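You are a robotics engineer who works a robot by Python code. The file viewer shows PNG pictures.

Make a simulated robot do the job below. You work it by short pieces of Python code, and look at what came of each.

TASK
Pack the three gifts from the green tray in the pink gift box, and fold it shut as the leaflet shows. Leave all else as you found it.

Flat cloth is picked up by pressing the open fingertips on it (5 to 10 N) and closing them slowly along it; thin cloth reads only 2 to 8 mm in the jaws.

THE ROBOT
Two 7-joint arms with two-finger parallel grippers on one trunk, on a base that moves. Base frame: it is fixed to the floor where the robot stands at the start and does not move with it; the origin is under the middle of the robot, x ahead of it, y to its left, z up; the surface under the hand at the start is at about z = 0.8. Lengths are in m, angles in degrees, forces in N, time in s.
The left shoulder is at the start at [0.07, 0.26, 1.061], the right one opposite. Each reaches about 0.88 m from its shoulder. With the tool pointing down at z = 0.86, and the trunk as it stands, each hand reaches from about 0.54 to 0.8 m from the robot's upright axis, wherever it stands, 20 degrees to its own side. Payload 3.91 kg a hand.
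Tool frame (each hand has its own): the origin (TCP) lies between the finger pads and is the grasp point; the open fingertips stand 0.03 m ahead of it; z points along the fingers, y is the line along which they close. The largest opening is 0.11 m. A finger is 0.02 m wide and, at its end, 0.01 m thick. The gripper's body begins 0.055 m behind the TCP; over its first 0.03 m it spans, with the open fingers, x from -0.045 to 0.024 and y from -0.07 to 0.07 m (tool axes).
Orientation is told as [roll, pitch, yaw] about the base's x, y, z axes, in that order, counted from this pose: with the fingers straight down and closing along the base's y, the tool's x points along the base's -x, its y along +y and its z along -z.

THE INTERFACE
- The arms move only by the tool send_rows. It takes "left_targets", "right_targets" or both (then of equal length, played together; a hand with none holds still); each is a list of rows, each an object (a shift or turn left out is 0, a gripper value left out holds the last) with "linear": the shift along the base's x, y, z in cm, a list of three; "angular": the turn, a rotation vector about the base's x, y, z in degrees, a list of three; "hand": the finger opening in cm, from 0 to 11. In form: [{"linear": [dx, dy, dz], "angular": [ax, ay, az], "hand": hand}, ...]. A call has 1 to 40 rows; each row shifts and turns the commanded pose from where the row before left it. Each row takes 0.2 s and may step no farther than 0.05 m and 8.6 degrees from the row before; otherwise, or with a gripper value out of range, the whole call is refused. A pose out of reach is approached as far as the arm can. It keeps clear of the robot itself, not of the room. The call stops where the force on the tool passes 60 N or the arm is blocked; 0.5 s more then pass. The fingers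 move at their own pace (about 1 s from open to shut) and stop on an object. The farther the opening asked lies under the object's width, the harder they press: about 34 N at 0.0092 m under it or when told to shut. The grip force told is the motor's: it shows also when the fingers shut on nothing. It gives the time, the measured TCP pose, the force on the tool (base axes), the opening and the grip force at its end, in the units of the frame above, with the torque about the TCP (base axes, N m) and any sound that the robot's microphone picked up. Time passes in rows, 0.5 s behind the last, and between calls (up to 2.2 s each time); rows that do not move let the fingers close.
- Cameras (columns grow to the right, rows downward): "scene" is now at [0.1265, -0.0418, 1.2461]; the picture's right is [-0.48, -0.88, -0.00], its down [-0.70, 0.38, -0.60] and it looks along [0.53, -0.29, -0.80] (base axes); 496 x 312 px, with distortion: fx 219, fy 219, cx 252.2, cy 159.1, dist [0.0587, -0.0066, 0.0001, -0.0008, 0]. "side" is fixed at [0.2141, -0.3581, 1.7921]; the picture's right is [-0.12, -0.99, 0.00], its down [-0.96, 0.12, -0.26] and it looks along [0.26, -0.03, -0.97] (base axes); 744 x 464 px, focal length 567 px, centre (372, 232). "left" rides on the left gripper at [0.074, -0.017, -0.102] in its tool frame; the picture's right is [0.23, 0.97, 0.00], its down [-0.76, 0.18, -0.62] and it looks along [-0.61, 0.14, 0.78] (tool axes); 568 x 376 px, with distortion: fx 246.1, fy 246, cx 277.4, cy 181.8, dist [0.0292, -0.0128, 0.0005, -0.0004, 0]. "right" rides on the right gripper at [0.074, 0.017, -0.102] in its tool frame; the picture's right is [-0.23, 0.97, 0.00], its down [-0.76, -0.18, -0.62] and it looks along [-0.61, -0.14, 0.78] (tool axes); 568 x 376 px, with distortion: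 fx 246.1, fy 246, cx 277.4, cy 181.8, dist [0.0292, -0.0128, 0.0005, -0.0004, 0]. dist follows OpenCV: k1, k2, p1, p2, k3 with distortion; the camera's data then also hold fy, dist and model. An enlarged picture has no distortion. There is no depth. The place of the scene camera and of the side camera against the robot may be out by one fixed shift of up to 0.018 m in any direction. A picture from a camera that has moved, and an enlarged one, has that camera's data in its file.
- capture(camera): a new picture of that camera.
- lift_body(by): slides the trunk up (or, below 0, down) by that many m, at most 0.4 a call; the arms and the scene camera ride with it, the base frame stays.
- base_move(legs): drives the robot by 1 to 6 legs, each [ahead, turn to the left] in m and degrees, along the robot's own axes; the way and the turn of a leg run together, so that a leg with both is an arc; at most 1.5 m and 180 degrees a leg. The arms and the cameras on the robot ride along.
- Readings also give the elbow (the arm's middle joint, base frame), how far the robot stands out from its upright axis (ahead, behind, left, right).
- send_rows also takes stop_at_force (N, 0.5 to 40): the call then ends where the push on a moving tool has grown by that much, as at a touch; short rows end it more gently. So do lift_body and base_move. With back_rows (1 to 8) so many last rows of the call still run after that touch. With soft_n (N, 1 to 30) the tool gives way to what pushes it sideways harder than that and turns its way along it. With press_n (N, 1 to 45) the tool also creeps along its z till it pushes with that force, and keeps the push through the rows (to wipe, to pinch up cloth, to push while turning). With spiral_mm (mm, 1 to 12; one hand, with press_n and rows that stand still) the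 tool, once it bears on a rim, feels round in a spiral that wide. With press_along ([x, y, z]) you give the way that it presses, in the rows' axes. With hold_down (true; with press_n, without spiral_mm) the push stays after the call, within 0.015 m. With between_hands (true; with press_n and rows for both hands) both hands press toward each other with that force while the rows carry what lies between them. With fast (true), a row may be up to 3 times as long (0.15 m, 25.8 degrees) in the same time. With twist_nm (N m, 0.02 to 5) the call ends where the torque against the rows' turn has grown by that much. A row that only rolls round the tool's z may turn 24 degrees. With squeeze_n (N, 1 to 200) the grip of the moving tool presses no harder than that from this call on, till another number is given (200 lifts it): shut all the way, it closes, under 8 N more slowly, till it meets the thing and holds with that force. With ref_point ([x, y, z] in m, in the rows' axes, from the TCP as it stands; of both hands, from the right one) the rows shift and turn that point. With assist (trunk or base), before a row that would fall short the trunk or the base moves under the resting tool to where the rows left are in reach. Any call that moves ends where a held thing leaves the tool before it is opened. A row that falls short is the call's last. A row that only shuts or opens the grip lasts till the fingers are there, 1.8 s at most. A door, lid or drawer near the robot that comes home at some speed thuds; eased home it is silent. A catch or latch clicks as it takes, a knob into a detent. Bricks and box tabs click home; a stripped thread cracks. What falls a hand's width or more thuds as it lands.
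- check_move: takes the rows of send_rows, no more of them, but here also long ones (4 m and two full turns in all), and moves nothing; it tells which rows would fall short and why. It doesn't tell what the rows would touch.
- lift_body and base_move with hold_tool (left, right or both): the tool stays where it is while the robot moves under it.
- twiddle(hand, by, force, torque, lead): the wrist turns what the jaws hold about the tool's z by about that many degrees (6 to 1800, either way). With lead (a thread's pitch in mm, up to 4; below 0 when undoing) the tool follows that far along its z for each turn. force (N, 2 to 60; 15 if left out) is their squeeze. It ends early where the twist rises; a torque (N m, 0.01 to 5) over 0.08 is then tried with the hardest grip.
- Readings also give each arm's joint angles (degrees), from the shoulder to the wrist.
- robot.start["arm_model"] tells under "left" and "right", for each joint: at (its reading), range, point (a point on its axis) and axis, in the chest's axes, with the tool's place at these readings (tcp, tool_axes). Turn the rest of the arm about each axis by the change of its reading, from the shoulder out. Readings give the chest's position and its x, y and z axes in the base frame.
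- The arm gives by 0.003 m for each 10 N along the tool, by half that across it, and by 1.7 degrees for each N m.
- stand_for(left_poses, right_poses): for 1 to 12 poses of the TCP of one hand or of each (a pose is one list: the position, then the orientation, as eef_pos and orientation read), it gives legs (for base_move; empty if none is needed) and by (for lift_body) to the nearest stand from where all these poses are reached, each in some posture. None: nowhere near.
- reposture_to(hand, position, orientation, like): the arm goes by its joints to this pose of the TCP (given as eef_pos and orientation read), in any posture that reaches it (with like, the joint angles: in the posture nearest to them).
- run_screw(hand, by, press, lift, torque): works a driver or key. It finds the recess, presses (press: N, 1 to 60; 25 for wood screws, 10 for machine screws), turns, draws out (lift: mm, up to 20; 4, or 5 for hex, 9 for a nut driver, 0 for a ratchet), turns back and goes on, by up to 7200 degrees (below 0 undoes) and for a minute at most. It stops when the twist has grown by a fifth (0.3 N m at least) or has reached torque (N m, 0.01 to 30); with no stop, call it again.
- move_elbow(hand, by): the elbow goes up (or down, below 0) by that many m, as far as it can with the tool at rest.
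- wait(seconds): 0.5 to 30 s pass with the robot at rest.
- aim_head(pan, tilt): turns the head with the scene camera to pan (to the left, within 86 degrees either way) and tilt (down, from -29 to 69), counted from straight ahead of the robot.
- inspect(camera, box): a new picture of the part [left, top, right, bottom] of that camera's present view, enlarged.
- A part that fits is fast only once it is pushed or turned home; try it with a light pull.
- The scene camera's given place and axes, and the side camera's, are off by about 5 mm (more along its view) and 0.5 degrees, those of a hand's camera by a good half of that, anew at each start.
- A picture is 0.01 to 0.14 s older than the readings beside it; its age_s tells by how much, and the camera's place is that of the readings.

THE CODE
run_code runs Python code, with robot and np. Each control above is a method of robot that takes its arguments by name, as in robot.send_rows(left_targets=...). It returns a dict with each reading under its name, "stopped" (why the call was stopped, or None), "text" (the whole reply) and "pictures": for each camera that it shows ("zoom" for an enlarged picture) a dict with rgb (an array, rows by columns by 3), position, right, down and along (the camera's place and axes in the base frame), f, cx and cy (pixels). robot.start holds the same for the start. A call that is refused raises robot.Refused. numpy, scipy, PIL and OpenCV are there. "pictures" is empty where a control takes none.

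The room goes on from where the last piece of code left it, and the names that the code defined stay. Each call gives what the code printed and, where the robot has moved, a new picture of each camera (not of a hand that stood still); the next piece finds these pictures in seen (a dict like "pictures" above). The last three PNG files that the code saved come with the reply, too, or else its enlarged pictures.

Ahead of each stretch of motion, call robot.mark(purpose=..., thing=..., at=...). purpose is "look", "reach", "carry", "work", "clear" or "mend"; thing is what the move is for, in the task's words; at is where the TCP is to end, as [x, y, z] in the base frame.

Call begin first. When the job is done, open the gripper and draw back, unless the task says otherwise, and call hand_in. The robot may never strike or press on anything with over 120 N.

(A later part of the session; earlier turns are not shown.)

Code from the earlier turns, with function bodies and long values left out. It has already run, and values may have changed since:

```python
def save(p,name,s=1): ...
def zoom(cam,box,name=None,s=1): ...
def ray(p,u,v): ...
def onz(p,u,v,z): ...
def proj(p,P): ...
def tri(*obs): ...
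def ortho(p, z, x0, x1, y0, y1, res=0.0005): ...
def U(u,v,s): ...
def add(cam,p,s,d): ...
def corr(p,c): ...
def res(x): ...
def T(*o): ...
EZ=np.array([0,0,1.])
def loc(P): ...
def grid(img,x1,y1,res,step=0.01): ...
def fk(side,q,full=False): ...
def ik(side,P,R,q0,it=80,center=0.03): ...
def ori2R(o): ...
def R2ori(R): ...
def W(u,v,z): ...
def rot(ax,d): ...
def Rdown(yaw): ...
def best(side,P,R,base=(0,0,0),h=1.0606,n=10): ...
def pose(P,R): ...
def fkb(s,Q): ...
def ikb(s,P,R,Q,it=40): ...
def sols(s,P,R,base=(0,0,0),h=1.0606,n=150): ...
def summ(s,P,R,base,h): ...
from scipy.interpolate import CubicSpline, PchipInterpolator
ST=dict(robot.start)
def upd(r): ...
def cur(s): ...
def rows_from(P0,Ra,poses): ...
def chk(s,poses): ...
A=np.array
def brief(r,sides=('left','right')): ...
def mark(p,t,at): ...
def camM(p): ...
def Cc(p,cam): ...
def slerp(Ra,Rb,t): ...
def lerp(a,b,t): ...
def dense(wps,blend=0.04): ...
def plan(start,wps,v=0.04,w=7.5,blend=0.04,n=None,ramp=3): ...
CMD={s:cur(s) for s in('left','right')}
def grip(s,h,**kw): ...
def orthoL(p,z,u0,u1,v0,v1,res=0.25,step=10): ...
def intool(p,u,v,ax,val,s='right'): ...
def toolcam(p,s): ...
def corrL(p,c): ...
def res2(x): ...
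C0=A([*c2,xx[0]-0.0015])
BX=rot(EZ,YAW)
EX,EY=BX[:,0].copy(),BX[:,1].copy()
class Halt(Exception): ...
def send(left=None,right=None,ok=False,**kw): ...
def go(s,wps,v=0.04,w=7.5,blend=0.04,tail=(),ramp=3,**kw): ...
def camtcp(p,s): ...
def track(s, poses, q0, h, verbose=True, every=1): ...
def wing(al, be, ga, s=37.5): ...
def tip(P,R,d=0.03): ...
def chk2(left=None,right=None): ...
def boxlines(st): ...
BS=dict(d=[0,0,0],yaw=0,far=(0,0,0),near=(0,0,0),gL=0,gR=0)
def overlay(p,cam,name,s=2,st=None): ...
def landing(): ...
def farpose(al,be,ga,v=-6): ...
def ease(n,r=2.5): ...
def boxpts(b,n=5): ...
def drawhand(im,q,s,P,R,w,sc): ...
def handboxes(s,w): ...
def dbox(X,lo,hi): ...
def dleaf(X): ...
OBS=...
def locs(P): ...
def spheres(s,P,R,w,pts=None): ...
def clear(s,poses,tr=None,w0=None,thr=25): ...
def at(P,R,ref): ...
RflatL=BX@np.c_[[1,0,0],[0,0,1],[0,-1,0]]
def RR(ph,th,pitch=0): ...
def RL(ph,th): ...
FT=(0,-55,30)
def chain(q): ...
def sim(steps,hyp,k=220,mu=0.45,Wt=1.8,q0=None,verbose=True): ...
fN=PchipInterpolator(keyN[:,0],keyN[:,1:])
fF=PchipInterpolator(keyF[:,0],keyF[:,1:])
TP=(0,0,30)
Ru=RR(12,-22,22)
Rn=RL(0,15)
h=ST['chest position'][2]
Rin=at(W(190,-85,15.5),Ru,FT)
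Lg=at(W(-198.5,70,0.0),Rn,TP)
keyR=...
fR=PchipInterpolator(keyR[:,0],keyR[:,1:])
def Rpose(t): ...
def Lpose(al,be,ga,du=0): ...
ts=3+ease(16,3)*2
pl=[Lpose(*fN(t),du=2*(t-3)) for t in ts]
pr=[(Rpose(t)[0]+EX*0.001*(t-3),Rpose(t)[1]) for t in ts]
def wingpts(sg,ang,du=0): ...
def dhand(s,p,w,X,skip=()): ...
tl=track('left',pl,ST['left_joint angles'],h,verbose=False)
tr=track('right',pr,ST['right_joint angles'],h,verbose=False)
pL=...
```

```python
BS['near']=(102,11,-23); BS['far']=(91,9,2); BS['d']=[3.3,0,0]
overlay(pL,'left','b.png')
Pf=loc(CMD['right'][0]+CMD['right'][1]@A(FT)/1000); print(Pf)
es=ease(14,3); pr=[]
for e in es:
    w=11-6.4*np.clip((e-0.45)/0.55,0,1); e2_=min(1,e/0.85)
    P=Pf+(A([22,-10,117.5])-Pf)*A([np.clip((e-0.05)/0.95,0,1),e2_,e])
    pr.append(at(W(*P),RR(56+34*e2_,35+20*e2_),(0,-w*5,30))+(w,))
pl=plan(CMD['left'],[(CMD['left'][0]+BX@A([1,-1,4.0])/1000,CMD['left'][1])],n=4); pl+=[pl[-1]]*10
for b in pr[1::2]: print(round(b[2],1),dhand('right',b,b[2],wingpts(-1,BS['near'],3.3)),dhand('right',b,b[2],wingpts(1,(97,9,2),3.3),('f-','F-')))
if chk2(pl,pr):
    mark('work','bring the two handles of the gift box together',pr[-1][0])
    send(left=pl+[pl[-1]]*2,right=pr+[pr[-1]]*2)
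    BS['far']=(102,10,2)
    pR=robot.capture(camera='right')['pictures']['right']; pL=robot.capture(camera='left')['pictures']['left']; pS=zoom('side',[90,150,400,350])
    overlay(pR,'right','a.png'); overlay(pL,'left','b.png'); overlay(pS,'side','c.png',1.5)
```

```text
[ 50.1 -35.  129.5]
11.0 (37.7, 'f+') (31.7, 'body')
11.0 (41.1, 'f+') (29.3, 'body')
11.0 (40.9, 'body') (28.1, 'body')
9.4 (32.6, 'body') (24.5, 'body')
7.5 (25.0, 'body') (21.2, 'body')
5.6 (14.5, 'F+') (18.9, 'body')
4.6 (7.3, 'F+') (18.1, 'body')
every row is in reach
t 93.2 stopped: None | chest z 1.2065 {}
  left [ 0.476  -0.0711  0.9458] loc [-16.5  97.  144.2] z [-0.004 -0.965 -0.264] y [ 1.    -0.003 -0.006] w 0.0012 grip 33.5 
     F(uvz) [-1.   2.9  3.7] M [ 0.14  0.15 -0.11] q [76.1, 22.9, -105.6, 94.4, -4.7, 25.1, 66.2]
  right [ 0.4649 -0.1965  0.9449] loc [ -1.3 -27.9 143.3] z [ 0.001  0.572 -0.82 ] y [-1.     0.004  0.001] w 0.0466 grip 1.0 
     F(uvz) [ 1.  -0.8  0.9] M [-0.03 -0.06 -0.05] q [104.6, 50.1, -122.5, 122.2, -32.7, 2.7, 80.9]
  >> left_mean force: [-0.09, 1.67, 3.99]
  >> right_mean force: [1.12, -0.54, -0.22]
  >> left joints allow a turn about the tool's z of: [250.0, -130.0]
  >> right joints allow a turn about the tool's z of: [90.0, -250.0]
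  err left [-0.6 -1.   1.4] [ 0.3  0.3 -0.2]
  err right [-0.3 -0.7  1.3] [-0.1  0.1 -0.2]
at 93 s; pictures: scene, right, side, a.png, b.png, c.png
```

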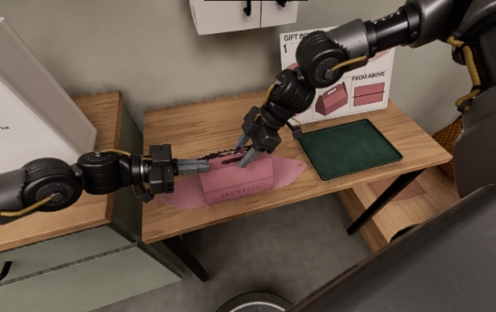

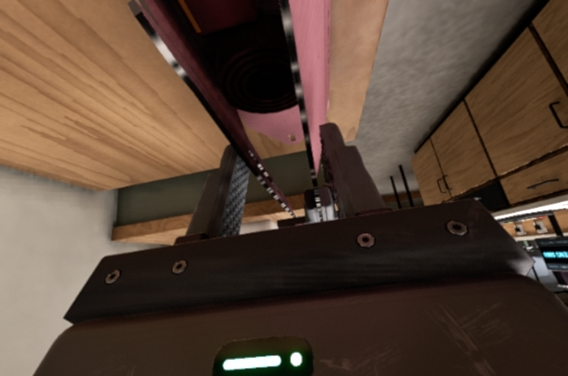

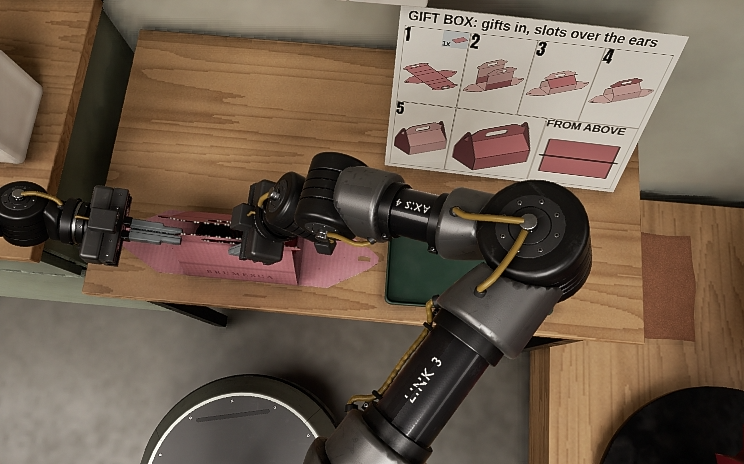

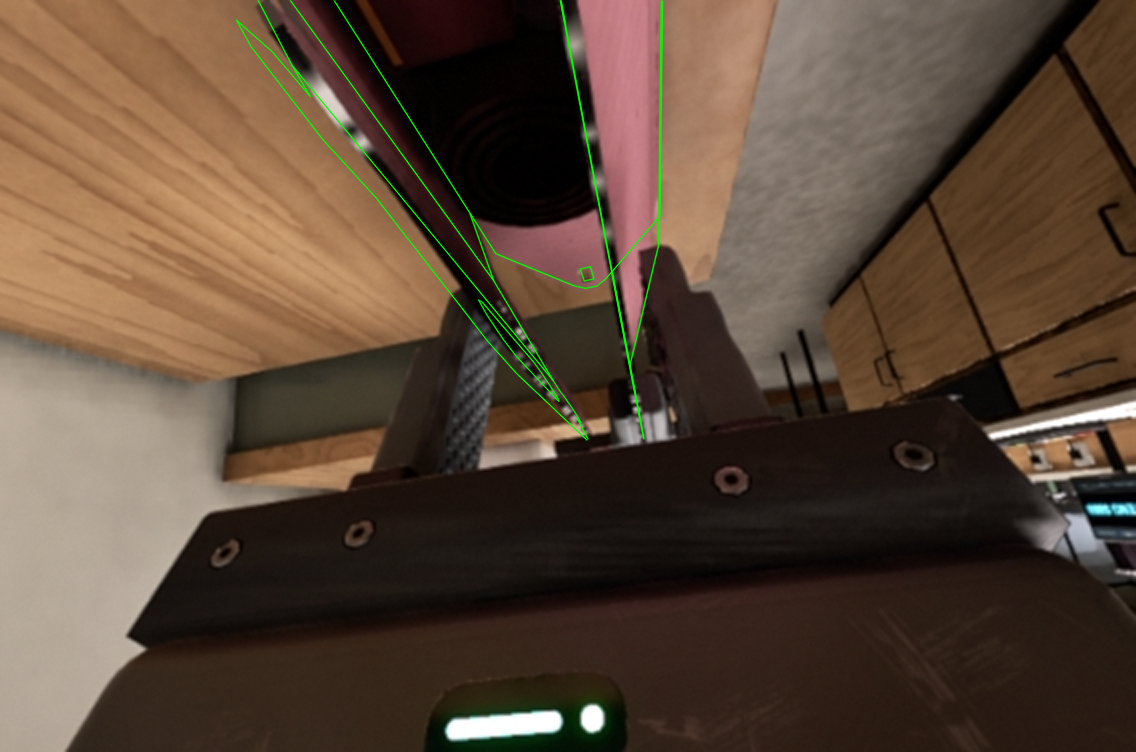

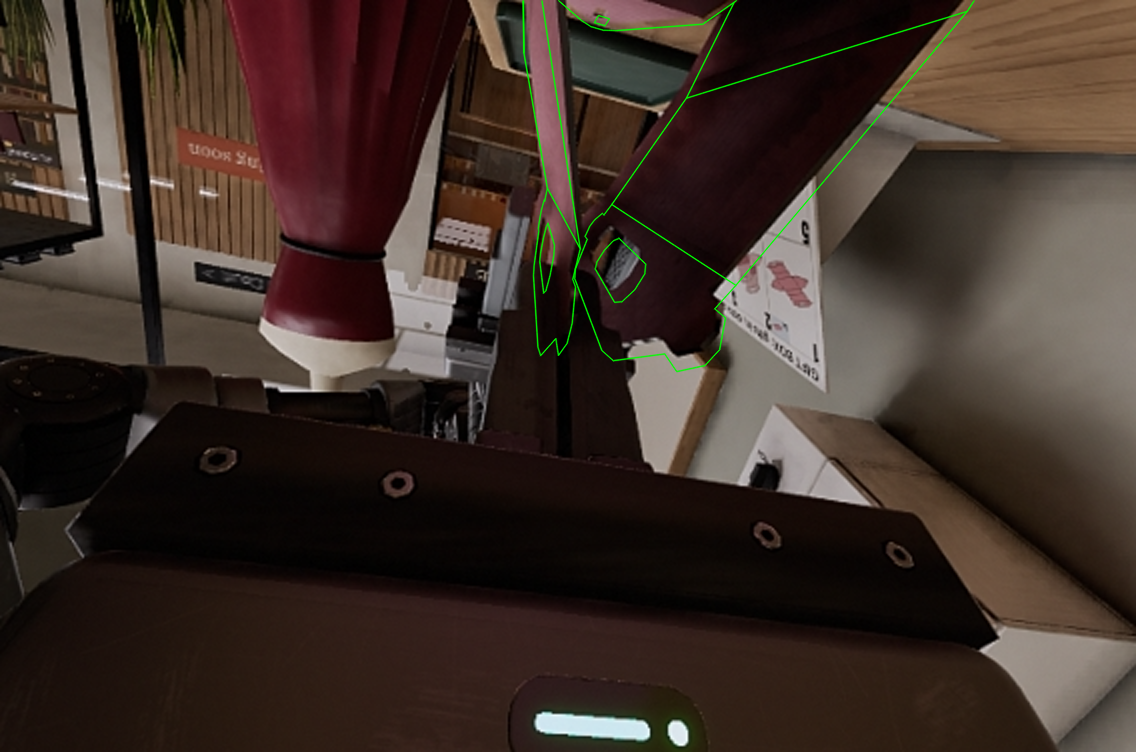

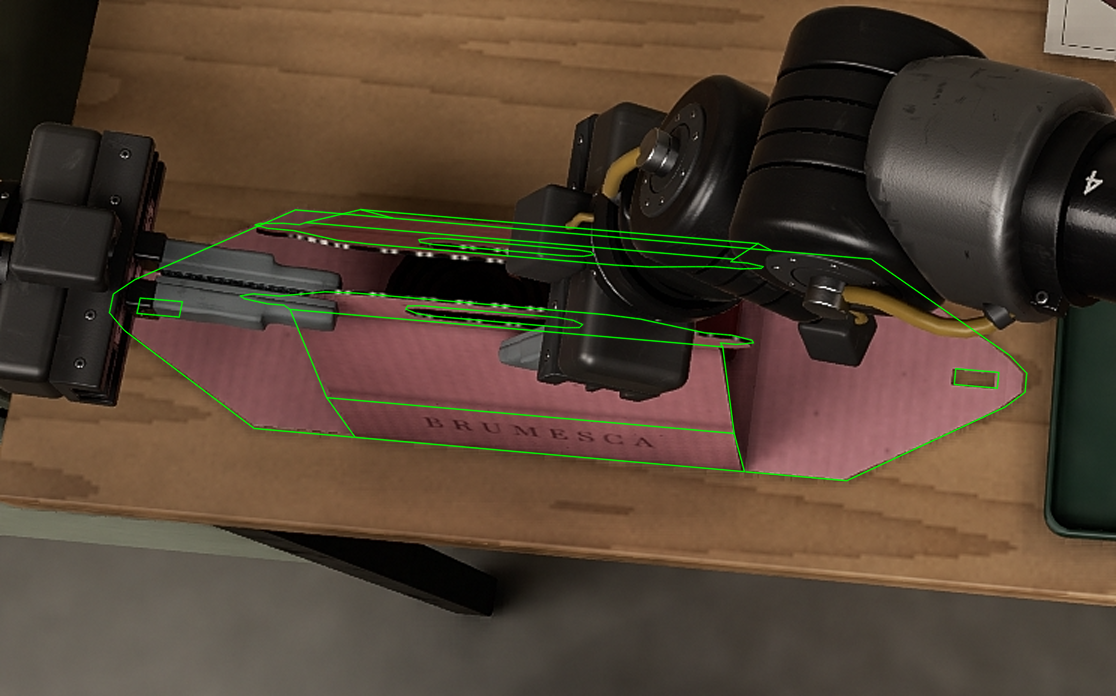

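```python
LC=(-10,-55,30)
def RG(th,pitch): return rot(EZ,th)@rot(EX,pitch)@RflatL
Rg=RG(68,14); print(BX.T@Rg)
Lwait=at(W(-78,205,16),Rg,LC); Lin=at(W(-8,176,15),Rg,LC)
P,R=CMD['left']; P=P+[0,0,0.0012]
p1=[(P,R,1.2)]*2
wl=[(P-R[:,2]*0.075,R,1.2),(W(-95,215,135),slerp(R,Rg,0.6),11),(Lwait[0]+[0,0,0.02],slerp(R,Rg,0.97),11),Lwait+(11,)]
pl=p1+plan((P,R),wl,v=0.03,blend=0.02); n=len(pl); print(n)
OBS['box']=lambda X:np.minimum.reduce([dbox(X,(-56,-100,0),(63,100,60)),dbox(X,(-45,-100,60),(50,100,110)),dbox(X,(-25,-116,100),(25,116,158)),dbox(X,(-55,-237,0),(62,237,2))])
tl=track('left',pl+[Lin],ST['left_joint angles'],h,every=3); clear('left',pl[5:]+[Lin],tl[5:],w0=1.2)
Pf=A([-1,-10,117.5]); Pe=A([3.3,-10,108.5]); Rh=RR(90,55)
es=np.r_[np.zeros(7),np.linspace(0,1,11)[1:],np.ones(n-17)]
pr=[at(W(*(Pf+(Pe-Pf)*e)),Rh,TP)+(4.6-3.8*e,) for e in es]
chk2(pl,pr)
```

```text
[[ 0.3746  0.2243  0.8996]
 [ 0.9272 -0.0906 -0.3635]
 [ 0.      0.9703 -0.2419]]
20
0 [-16.   98.  144.1] e0.0000 m41 [  76.   23. -106.   94.   -4.   25.   66.] elb [-168.  527.  309.] wr [-46. 346. 224.]
3 [-16.  121.6 150.4] e0.0000 m41 [  77.   26. -106.   96.   -5.   27.   66.] elb [-177.  544.  316.] wr [-48. 368. 231.]
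6 [-31.5 179.1 157.9] e0.0000 m38 [  80.   36. -106.  106.   -8.   19.   58.] elb [-212.  596.  340.] wr [-83. 418. 258.]
9 [-61.7 196.2 147. ] e0.0000 m22 [  79.   41. -107.  121.   -9.   -7.   42.] elb [-240.  622.  339.] wr [-144.  421.  265.]
12 [-88.  211.7 134.7] e0.0000 m11 [  72.   44. -108.  133.   -1.  -34.   18.] elb [-266.  632.  305.] wr [-207.  415.  240.]
15 [-91.6 217.9 113.7] e0.0000 m9 [  54.   41. -108.  135.   34.  -48.  -33.] elb [-294.  609.  217.] wr [-272.  381.  166.]
18 [-88.9 220.2  84.8] e0.0000 m14 [  40.   34. -108.  129.   64.  -40.  -73.] elb [-320.  561.  144.] wr [-318.  331.  102.]
20 [-18.9 191.2  75.6] e0.0000 m27 [  48.   27. -108.  116.   55.  -43.  -57.] elb [-263.  533.  164.] wr [-240.  312.   92.]
left close: {('cab', 'cam'): (13.9, 15), ('table', 'f-'): (4.8, 15), ('table', 'F-'): (7.2, 15), ('box', 'f-'): (1.8, 15), ('table', 'body'): (19.1, 15), ('box', 'F-'): (4.2, 15)}
every row is in reach
at 93 s; pictures: scene, side
```

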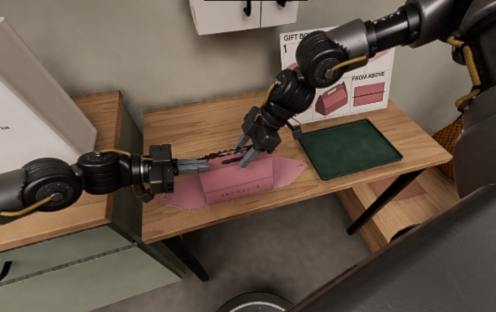

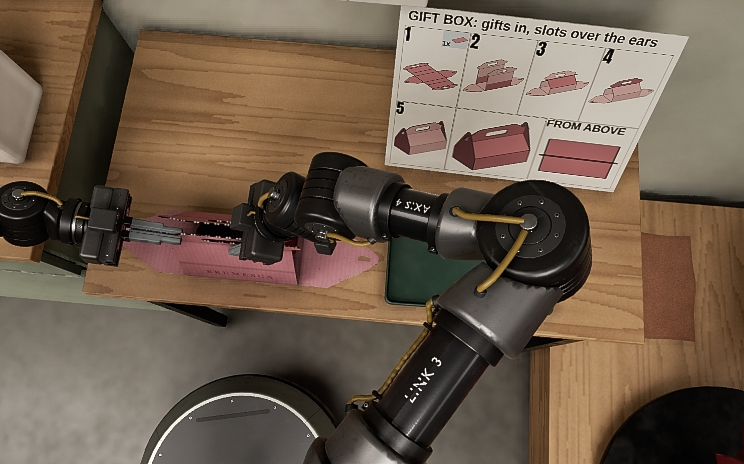

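```python
mark('work','bring the two handles of the gift box together',pr[-1][0])
send(left=pl,right=pr)
BS['far']=(105,23,-38); BS['near']=(105,23,-38)
def look(sbox=[110,150,400,340],cbox=[150,115,320,225]):
    global pR,pL,pS,pC
    pR=robot.capture(camera='right')['pictures']['right']; pL=robot.capture(camera='left')['pictures']['left']; pS=zoom('side',sbox); pC=zoom('scene',cbox)
look(); overlay(pR,'right','a.png'); overlay(pC,'scene','b.png',2.3); overlay(pS,'side','c.png',1.5)
```

```text
t 97.8 stopped: None | chest z 1.2061 {}
  left [0.4289 0.0633 0.8778] loc [-90.6 218.7  76.2] z [ 0.901 -0.363 -0.239] y [ 0.221 -0.091  0.971] w 0.11 grip 0.1 
     F(uvz) [-0.2  0.7  0.2] M [-0.01 -0.    0.02] q [30.1, 34.7, -95.5, 127.5, 54.4, -36.9, -74.6]
  right [ 0.4699 -0.1956  0.9379] loc [  3.4 -26.  136.3] z [-0.001  0.574 -0.819] y [-1.     0.001  0.001] w 0.0104 grip 6.4 
     F(uvz) [-1.3 -0.3  5. ] M [0.01 0.05 0.  ] q [103.3, 49.9, -122.6, 120.8, -32.1, 2.8, 79.5]
  >> left joints allow a turn about the tool's z of: [90.0, -240.0]
  >> right joints allow a turn about the tool's z of: [90.0, -250.0]
  err left [-1.6 -1.5 -0.4] [ 0.  -0.2 -0. ]
  err right [0.1 1.2 3.3] [ 0.   0.1 -0. ]
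at 98 s; pictures: scene, right, left, side, a.png, b.png, c.png
```

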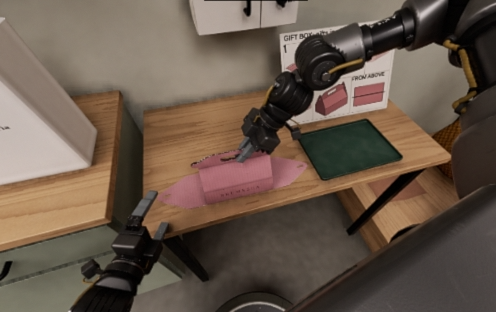

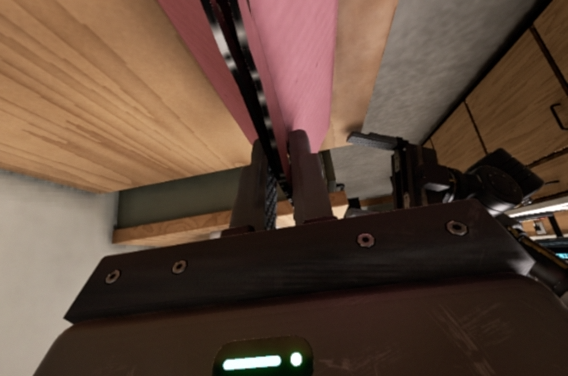

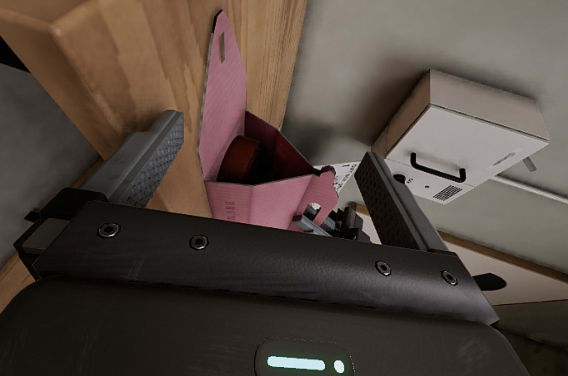

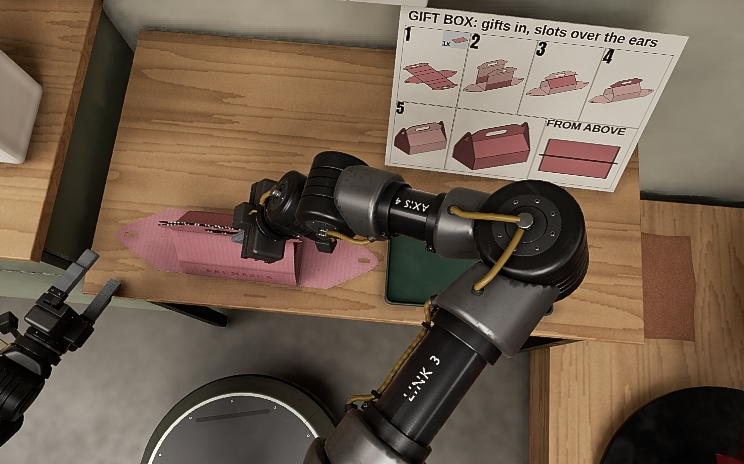

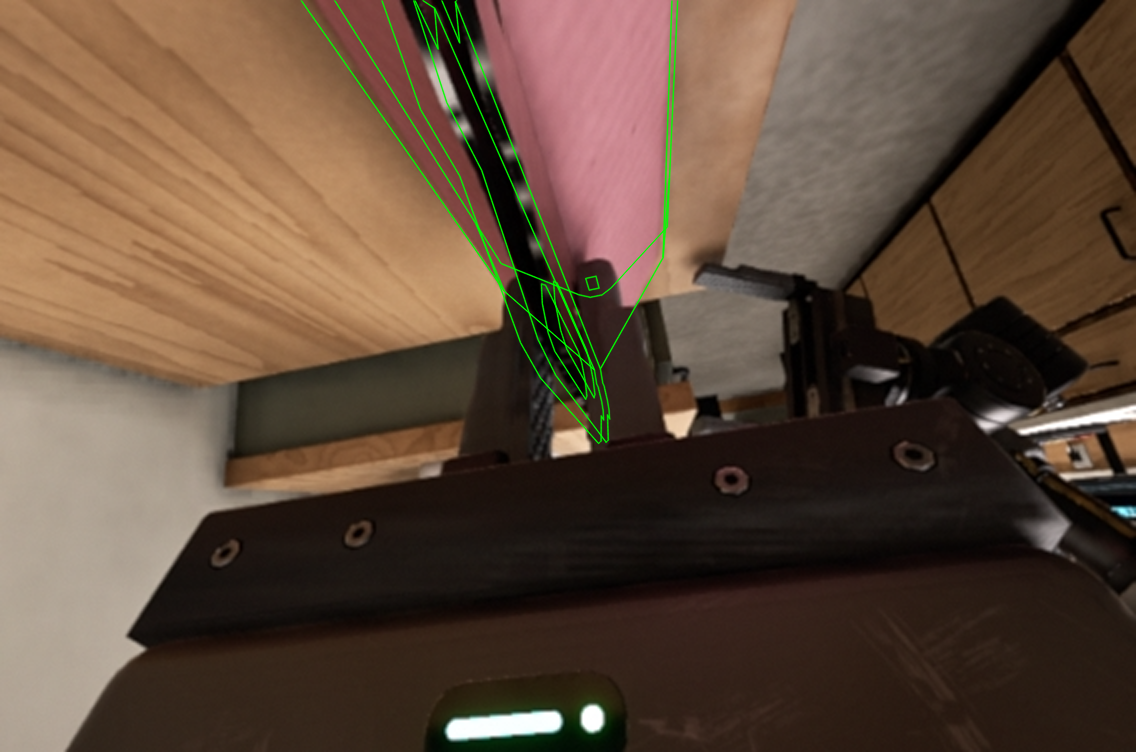

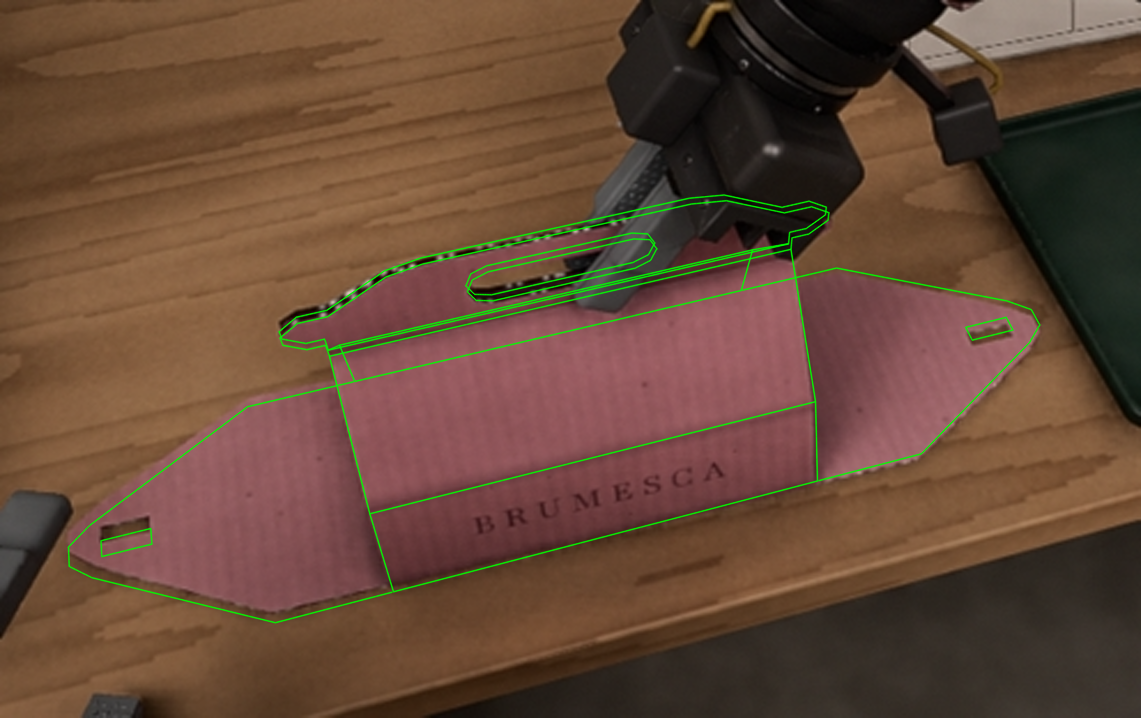

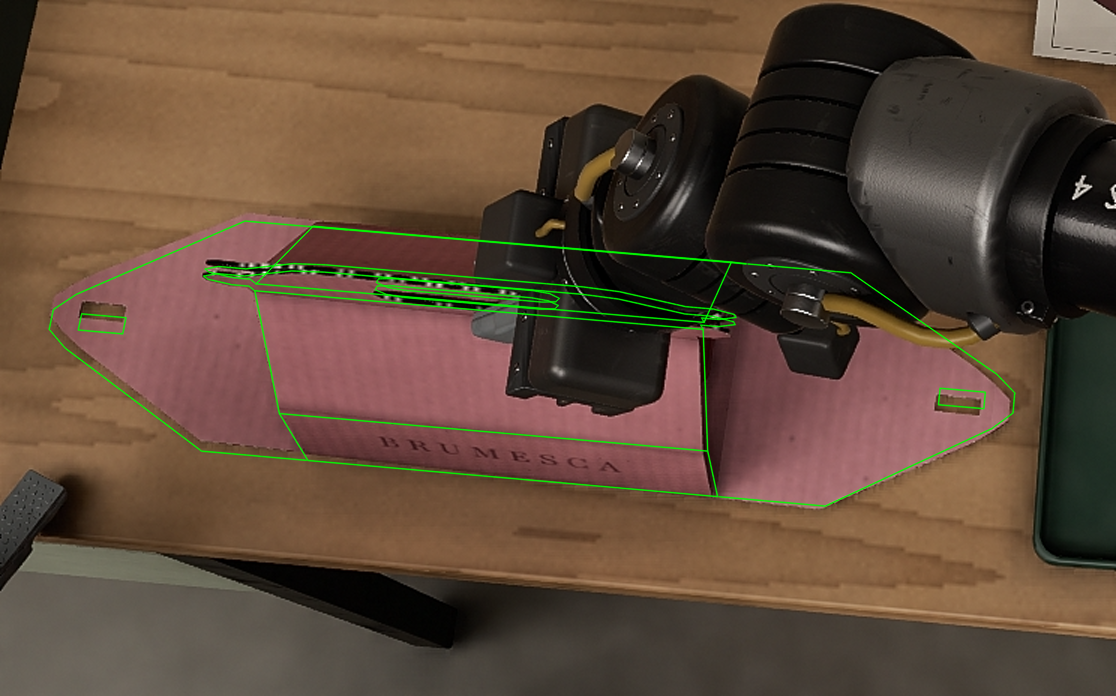

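```python
BS['d']=[4.6,0.5,0]; BS['yaw']=-1.2
def bright(p,g=0.6): q=dict(p); q['rgb']=np.uint8(255*(p['rgb']/255.)**g); return q
z1=bright(zoom('left',[180,95,370,235])); overlay(z1,'left','a.png')
z2=bright(zoom('left',[275,145,370,210])); save(z2,'b.png',2)
z3=bright(zoom('right',[170,0,330,150])); save(z3,'c.png',2)
```

```text
at 98 s; pictures: a.png, b.png, c.png
```

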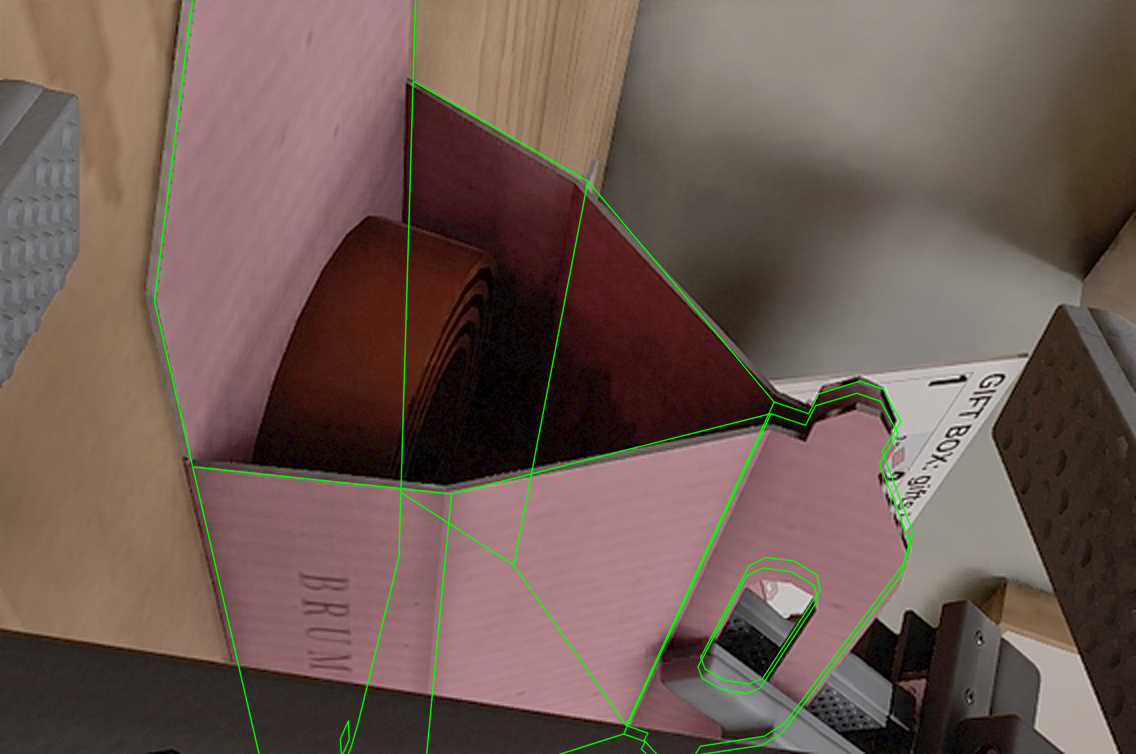

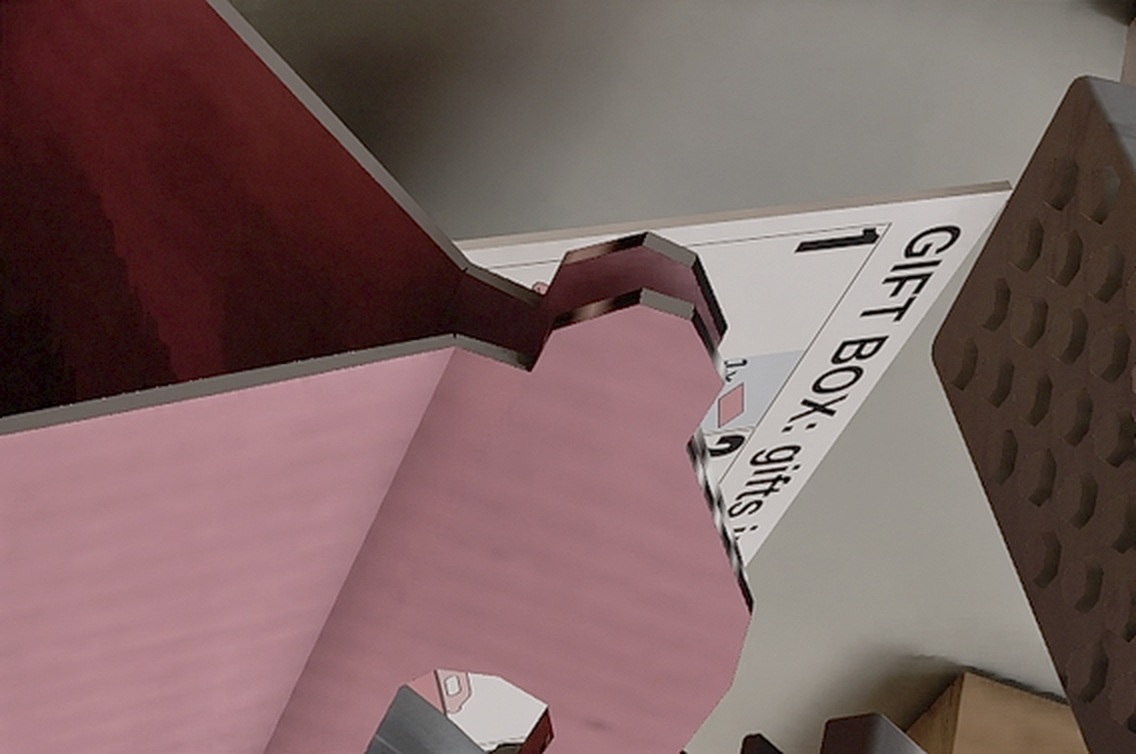

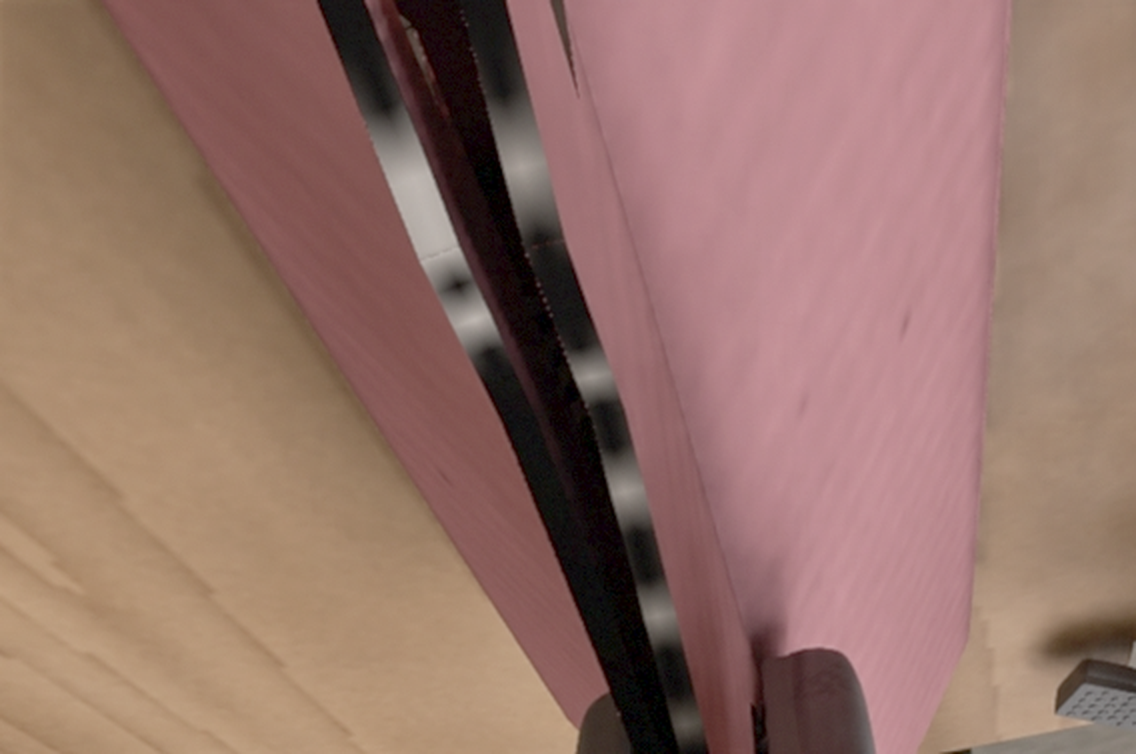

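```python
def Rhold(u,z,yaw=0,v=-10): return at(W(u,v,z),rot(EZ,yaw)@Rh,TP)
mark('work','lift the gift box by its handles to reach under the left end flap',Rhold(4.3,147)[0])
p0=Rhold(4.3,110.5,-0.5)
pr=[p0,p0+(0,)]+plan(p0,[Rhold(4.3,146)],v=0.008)
send(right=pr+[pr[-1]]*2)
BS['d']=[4.3,0.5,35]; BS['yaw']=0
look(); overlay(bright(pL),'left','a.png'); overlay(pS,'side','c.png',1.5)
z2=bright(zoom('left',[290,140,400,220])); save(z2,'b.png',2)
```

```text
t 105.0 stopped: None | chest z 1.206 {}
  right [ 0.4701 -0.1965  0.9724] loc [  3.8 -26.9 170.8] z [ 0.004  0.569 -0.822] y [-1.     0.007  0.   ] w 0.004 grip 11.2 
     F(uvz) [-0.5  0.1 -2.6] M [-0.12  0.03  0.  ] q [109.0, 50.3, -122.1, 122.6, -34.7, 5.8, 83.6]
  >> left_mean force: [0.17, 0.34, 0.02]
  >> right_mean force: [0.12, -0.17, -2.53]
  >> right joints allow a turn about the tool's z of: [90.0, -250.0]
  err right [-0.5  0.3  0.3] [-0.3  0.  -0.4]
at 105 s; pictures: scene, right, side, a.png, c.png, b.png
```

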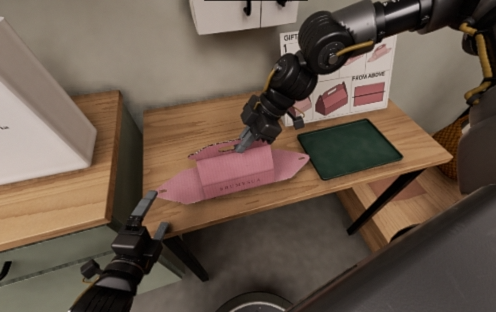

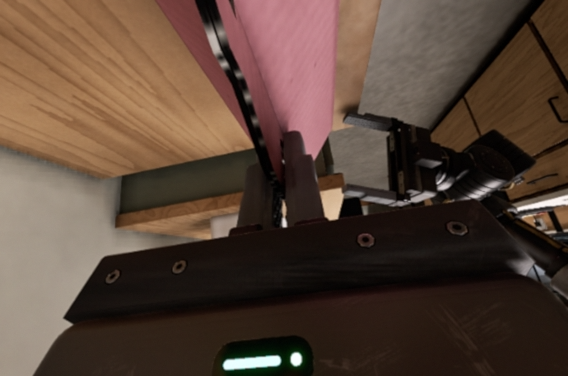

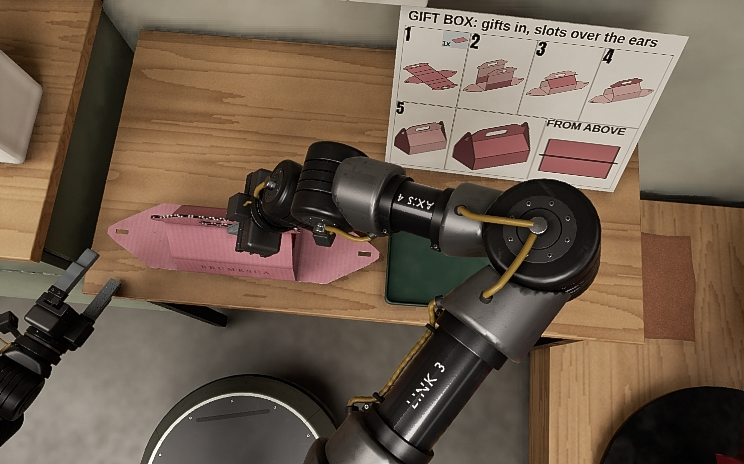

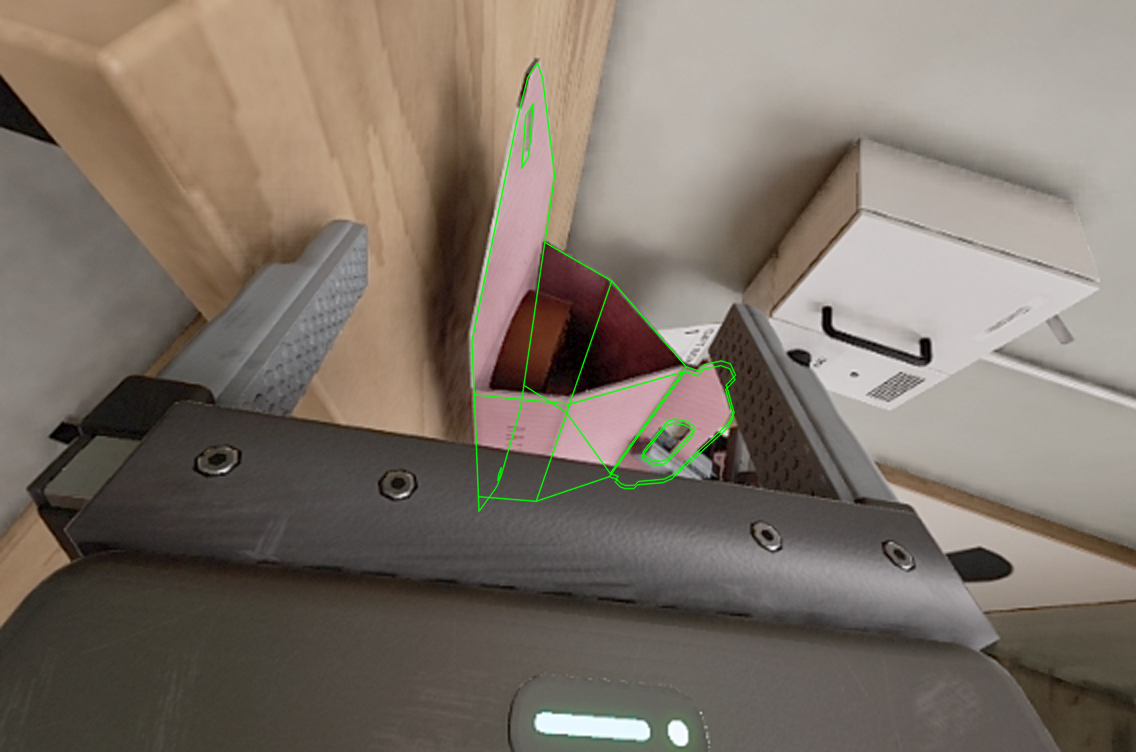

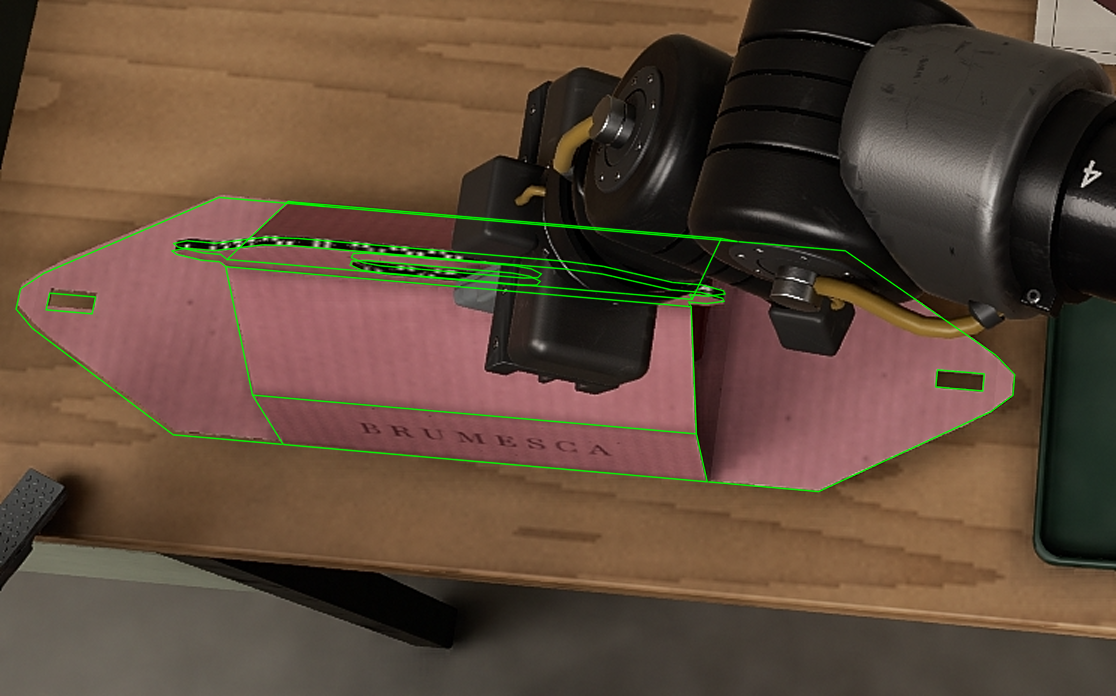

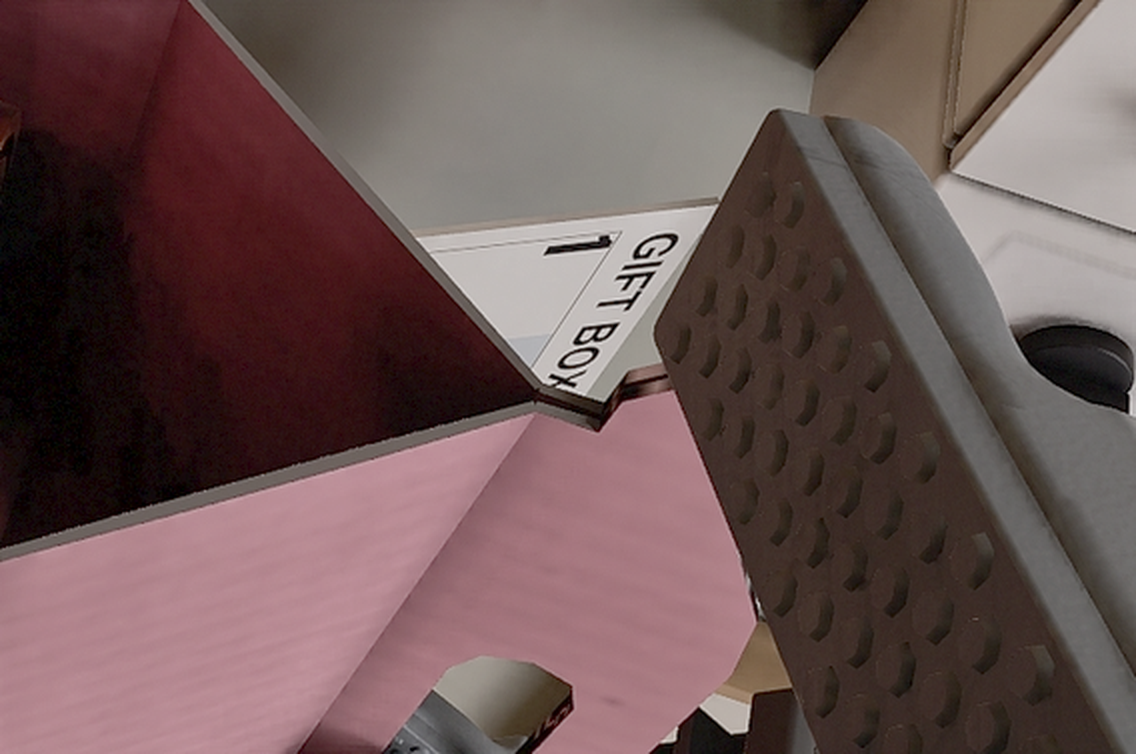

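```python
def Lgab(g,r=79,u=2,v0=100.5,R=None,extra=0):
    a=np.radians(g); off=1.0-extra
    return at(W(u,v0+r*np.cos(a)+off*np.sin(a),0.3+r*np.sin(a)-off*np.cos(a)),Rg if R is None else R,LC)
Lin=at(W(-4,177,17),Rg,LC)
pl=plan(CMD['left'],[Lin],v=0.02); pr=[CMD['right']+(0,)]*len(pl)
mark('reach','left end flap of the gift box',Lin[0])
pl2=[Lgab(g) for g in np.linspace(13,35,8)]; pr2=plan(CMD['right'],[Rhold(4.3,110)],n=8)
tl=track('left',pl+pl2+[Lgab(g) for g in(50,70,90)],ST['left_joint angles'],h,every=4); clear('left',pl+pl2+[Lgab(g) for g in(50,70,90)],tl)
if chk2(pl+pl2,pr+pr2): send(left=pl+pl2,right=pr+pr2)
BS['d']=[4.3,0.5,0]; BS['gL']=38
look(); overlay(bright(pL),'left','a.png')
```

```text
0 [-84.1 218.4  76.7] e0.0000 m16 [ 31.  34. -95. 127.  54. -38. -74.] elb [-358.  555.  119.] wr [-315.  326.   93.]
4 [-29.2 197.6  77.4] e0.0000 m25 [ 39.  30. -95. 119.  47. -41. -62.] elb [-308.  538.  134.] wr [-254.  314.   94.]
8 [ -8.9 191.9  81.9] e0.0000 m28 [ 41.  28. -95. 116.  44. -42. -58.] elb [-291.  534.  141.] wr [-231.  311.   99.]
12 [ -8.9 185.5  98. ] e0.0000 m26 [ 42.  28. -94. 118.  44. -45. -60.] elb [-285.  530.  143.] wr [-229.  304.  111.]
16 [ -8.9 143.7 134.8] e0.0000 m23 [ 43.  20. -93. 120.  50. -53. -68.] elb [-260.  488.  136.] wr [-226.  256.  136.]
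17 [ -8.9 116.7 139.9] e0.0000 m25 [ 43.  15. -93. 119.  54. -55. -73.] elb [-251.  457.  128.] wr [-227.  225.  138.]
left close: {('table', 'f-'): (5.9, 0), ('table', 'F-'): (8.3, 0), ('box', 'f-'): (1.5, 17), ('box', 'F-'): (5.9, 3), ('table', 'body'): (20.8, 3), ('cab', 'cam'): (8.7, 7), ('box', 'body'): (21.7, 7), ('box', 'f+'): (23.1, 16)}
every row is in reach
t 108.4 stopped: None | chest z 1.2061 {}
  left [0.5001 0.0097 0.9067] loc [ -9.8 181.1 105.1] z [ 0.899 -0.366 -0.24 ] y [ 0.223 -0.089  0.971] w 0.11 grip 0.1 
     F(uvz) [ 0.  -0.7 -0.4] M [-0.01  0.01 -0.01] q [41.8, 26.8, -93.2, 118.8, 44.3, -46.1, -61.2]
  right [ 0.4704 -0.1965  0.9372] loc [  4.1 -26.8 135.6] z [ 0.002  0.572 -0.82 ] y [-1.     0.006  0.001] w 0.0039 grip 11.2 
     F(uvz) [0.8 0.9 0.5] M [-0.03 -0.03 -0.03] q [103.4, 49.8, -122.6, 120.6, -32.1, 2.9, 79.7]
  >> left joints allow a turn about the tool's z of: [120.0, -250.0]
  >> right joints allow a turn about the tool's z of: [90.0, -250.0]
  err left [-0.9  0.1 -0.3] [-0.1 -0.1 -0.1]
  err right [-0.2  0.4  1.1] [-0.1  0.1 -0.3]
at 108 s; pictures: scene, right, left, side, a.png
```

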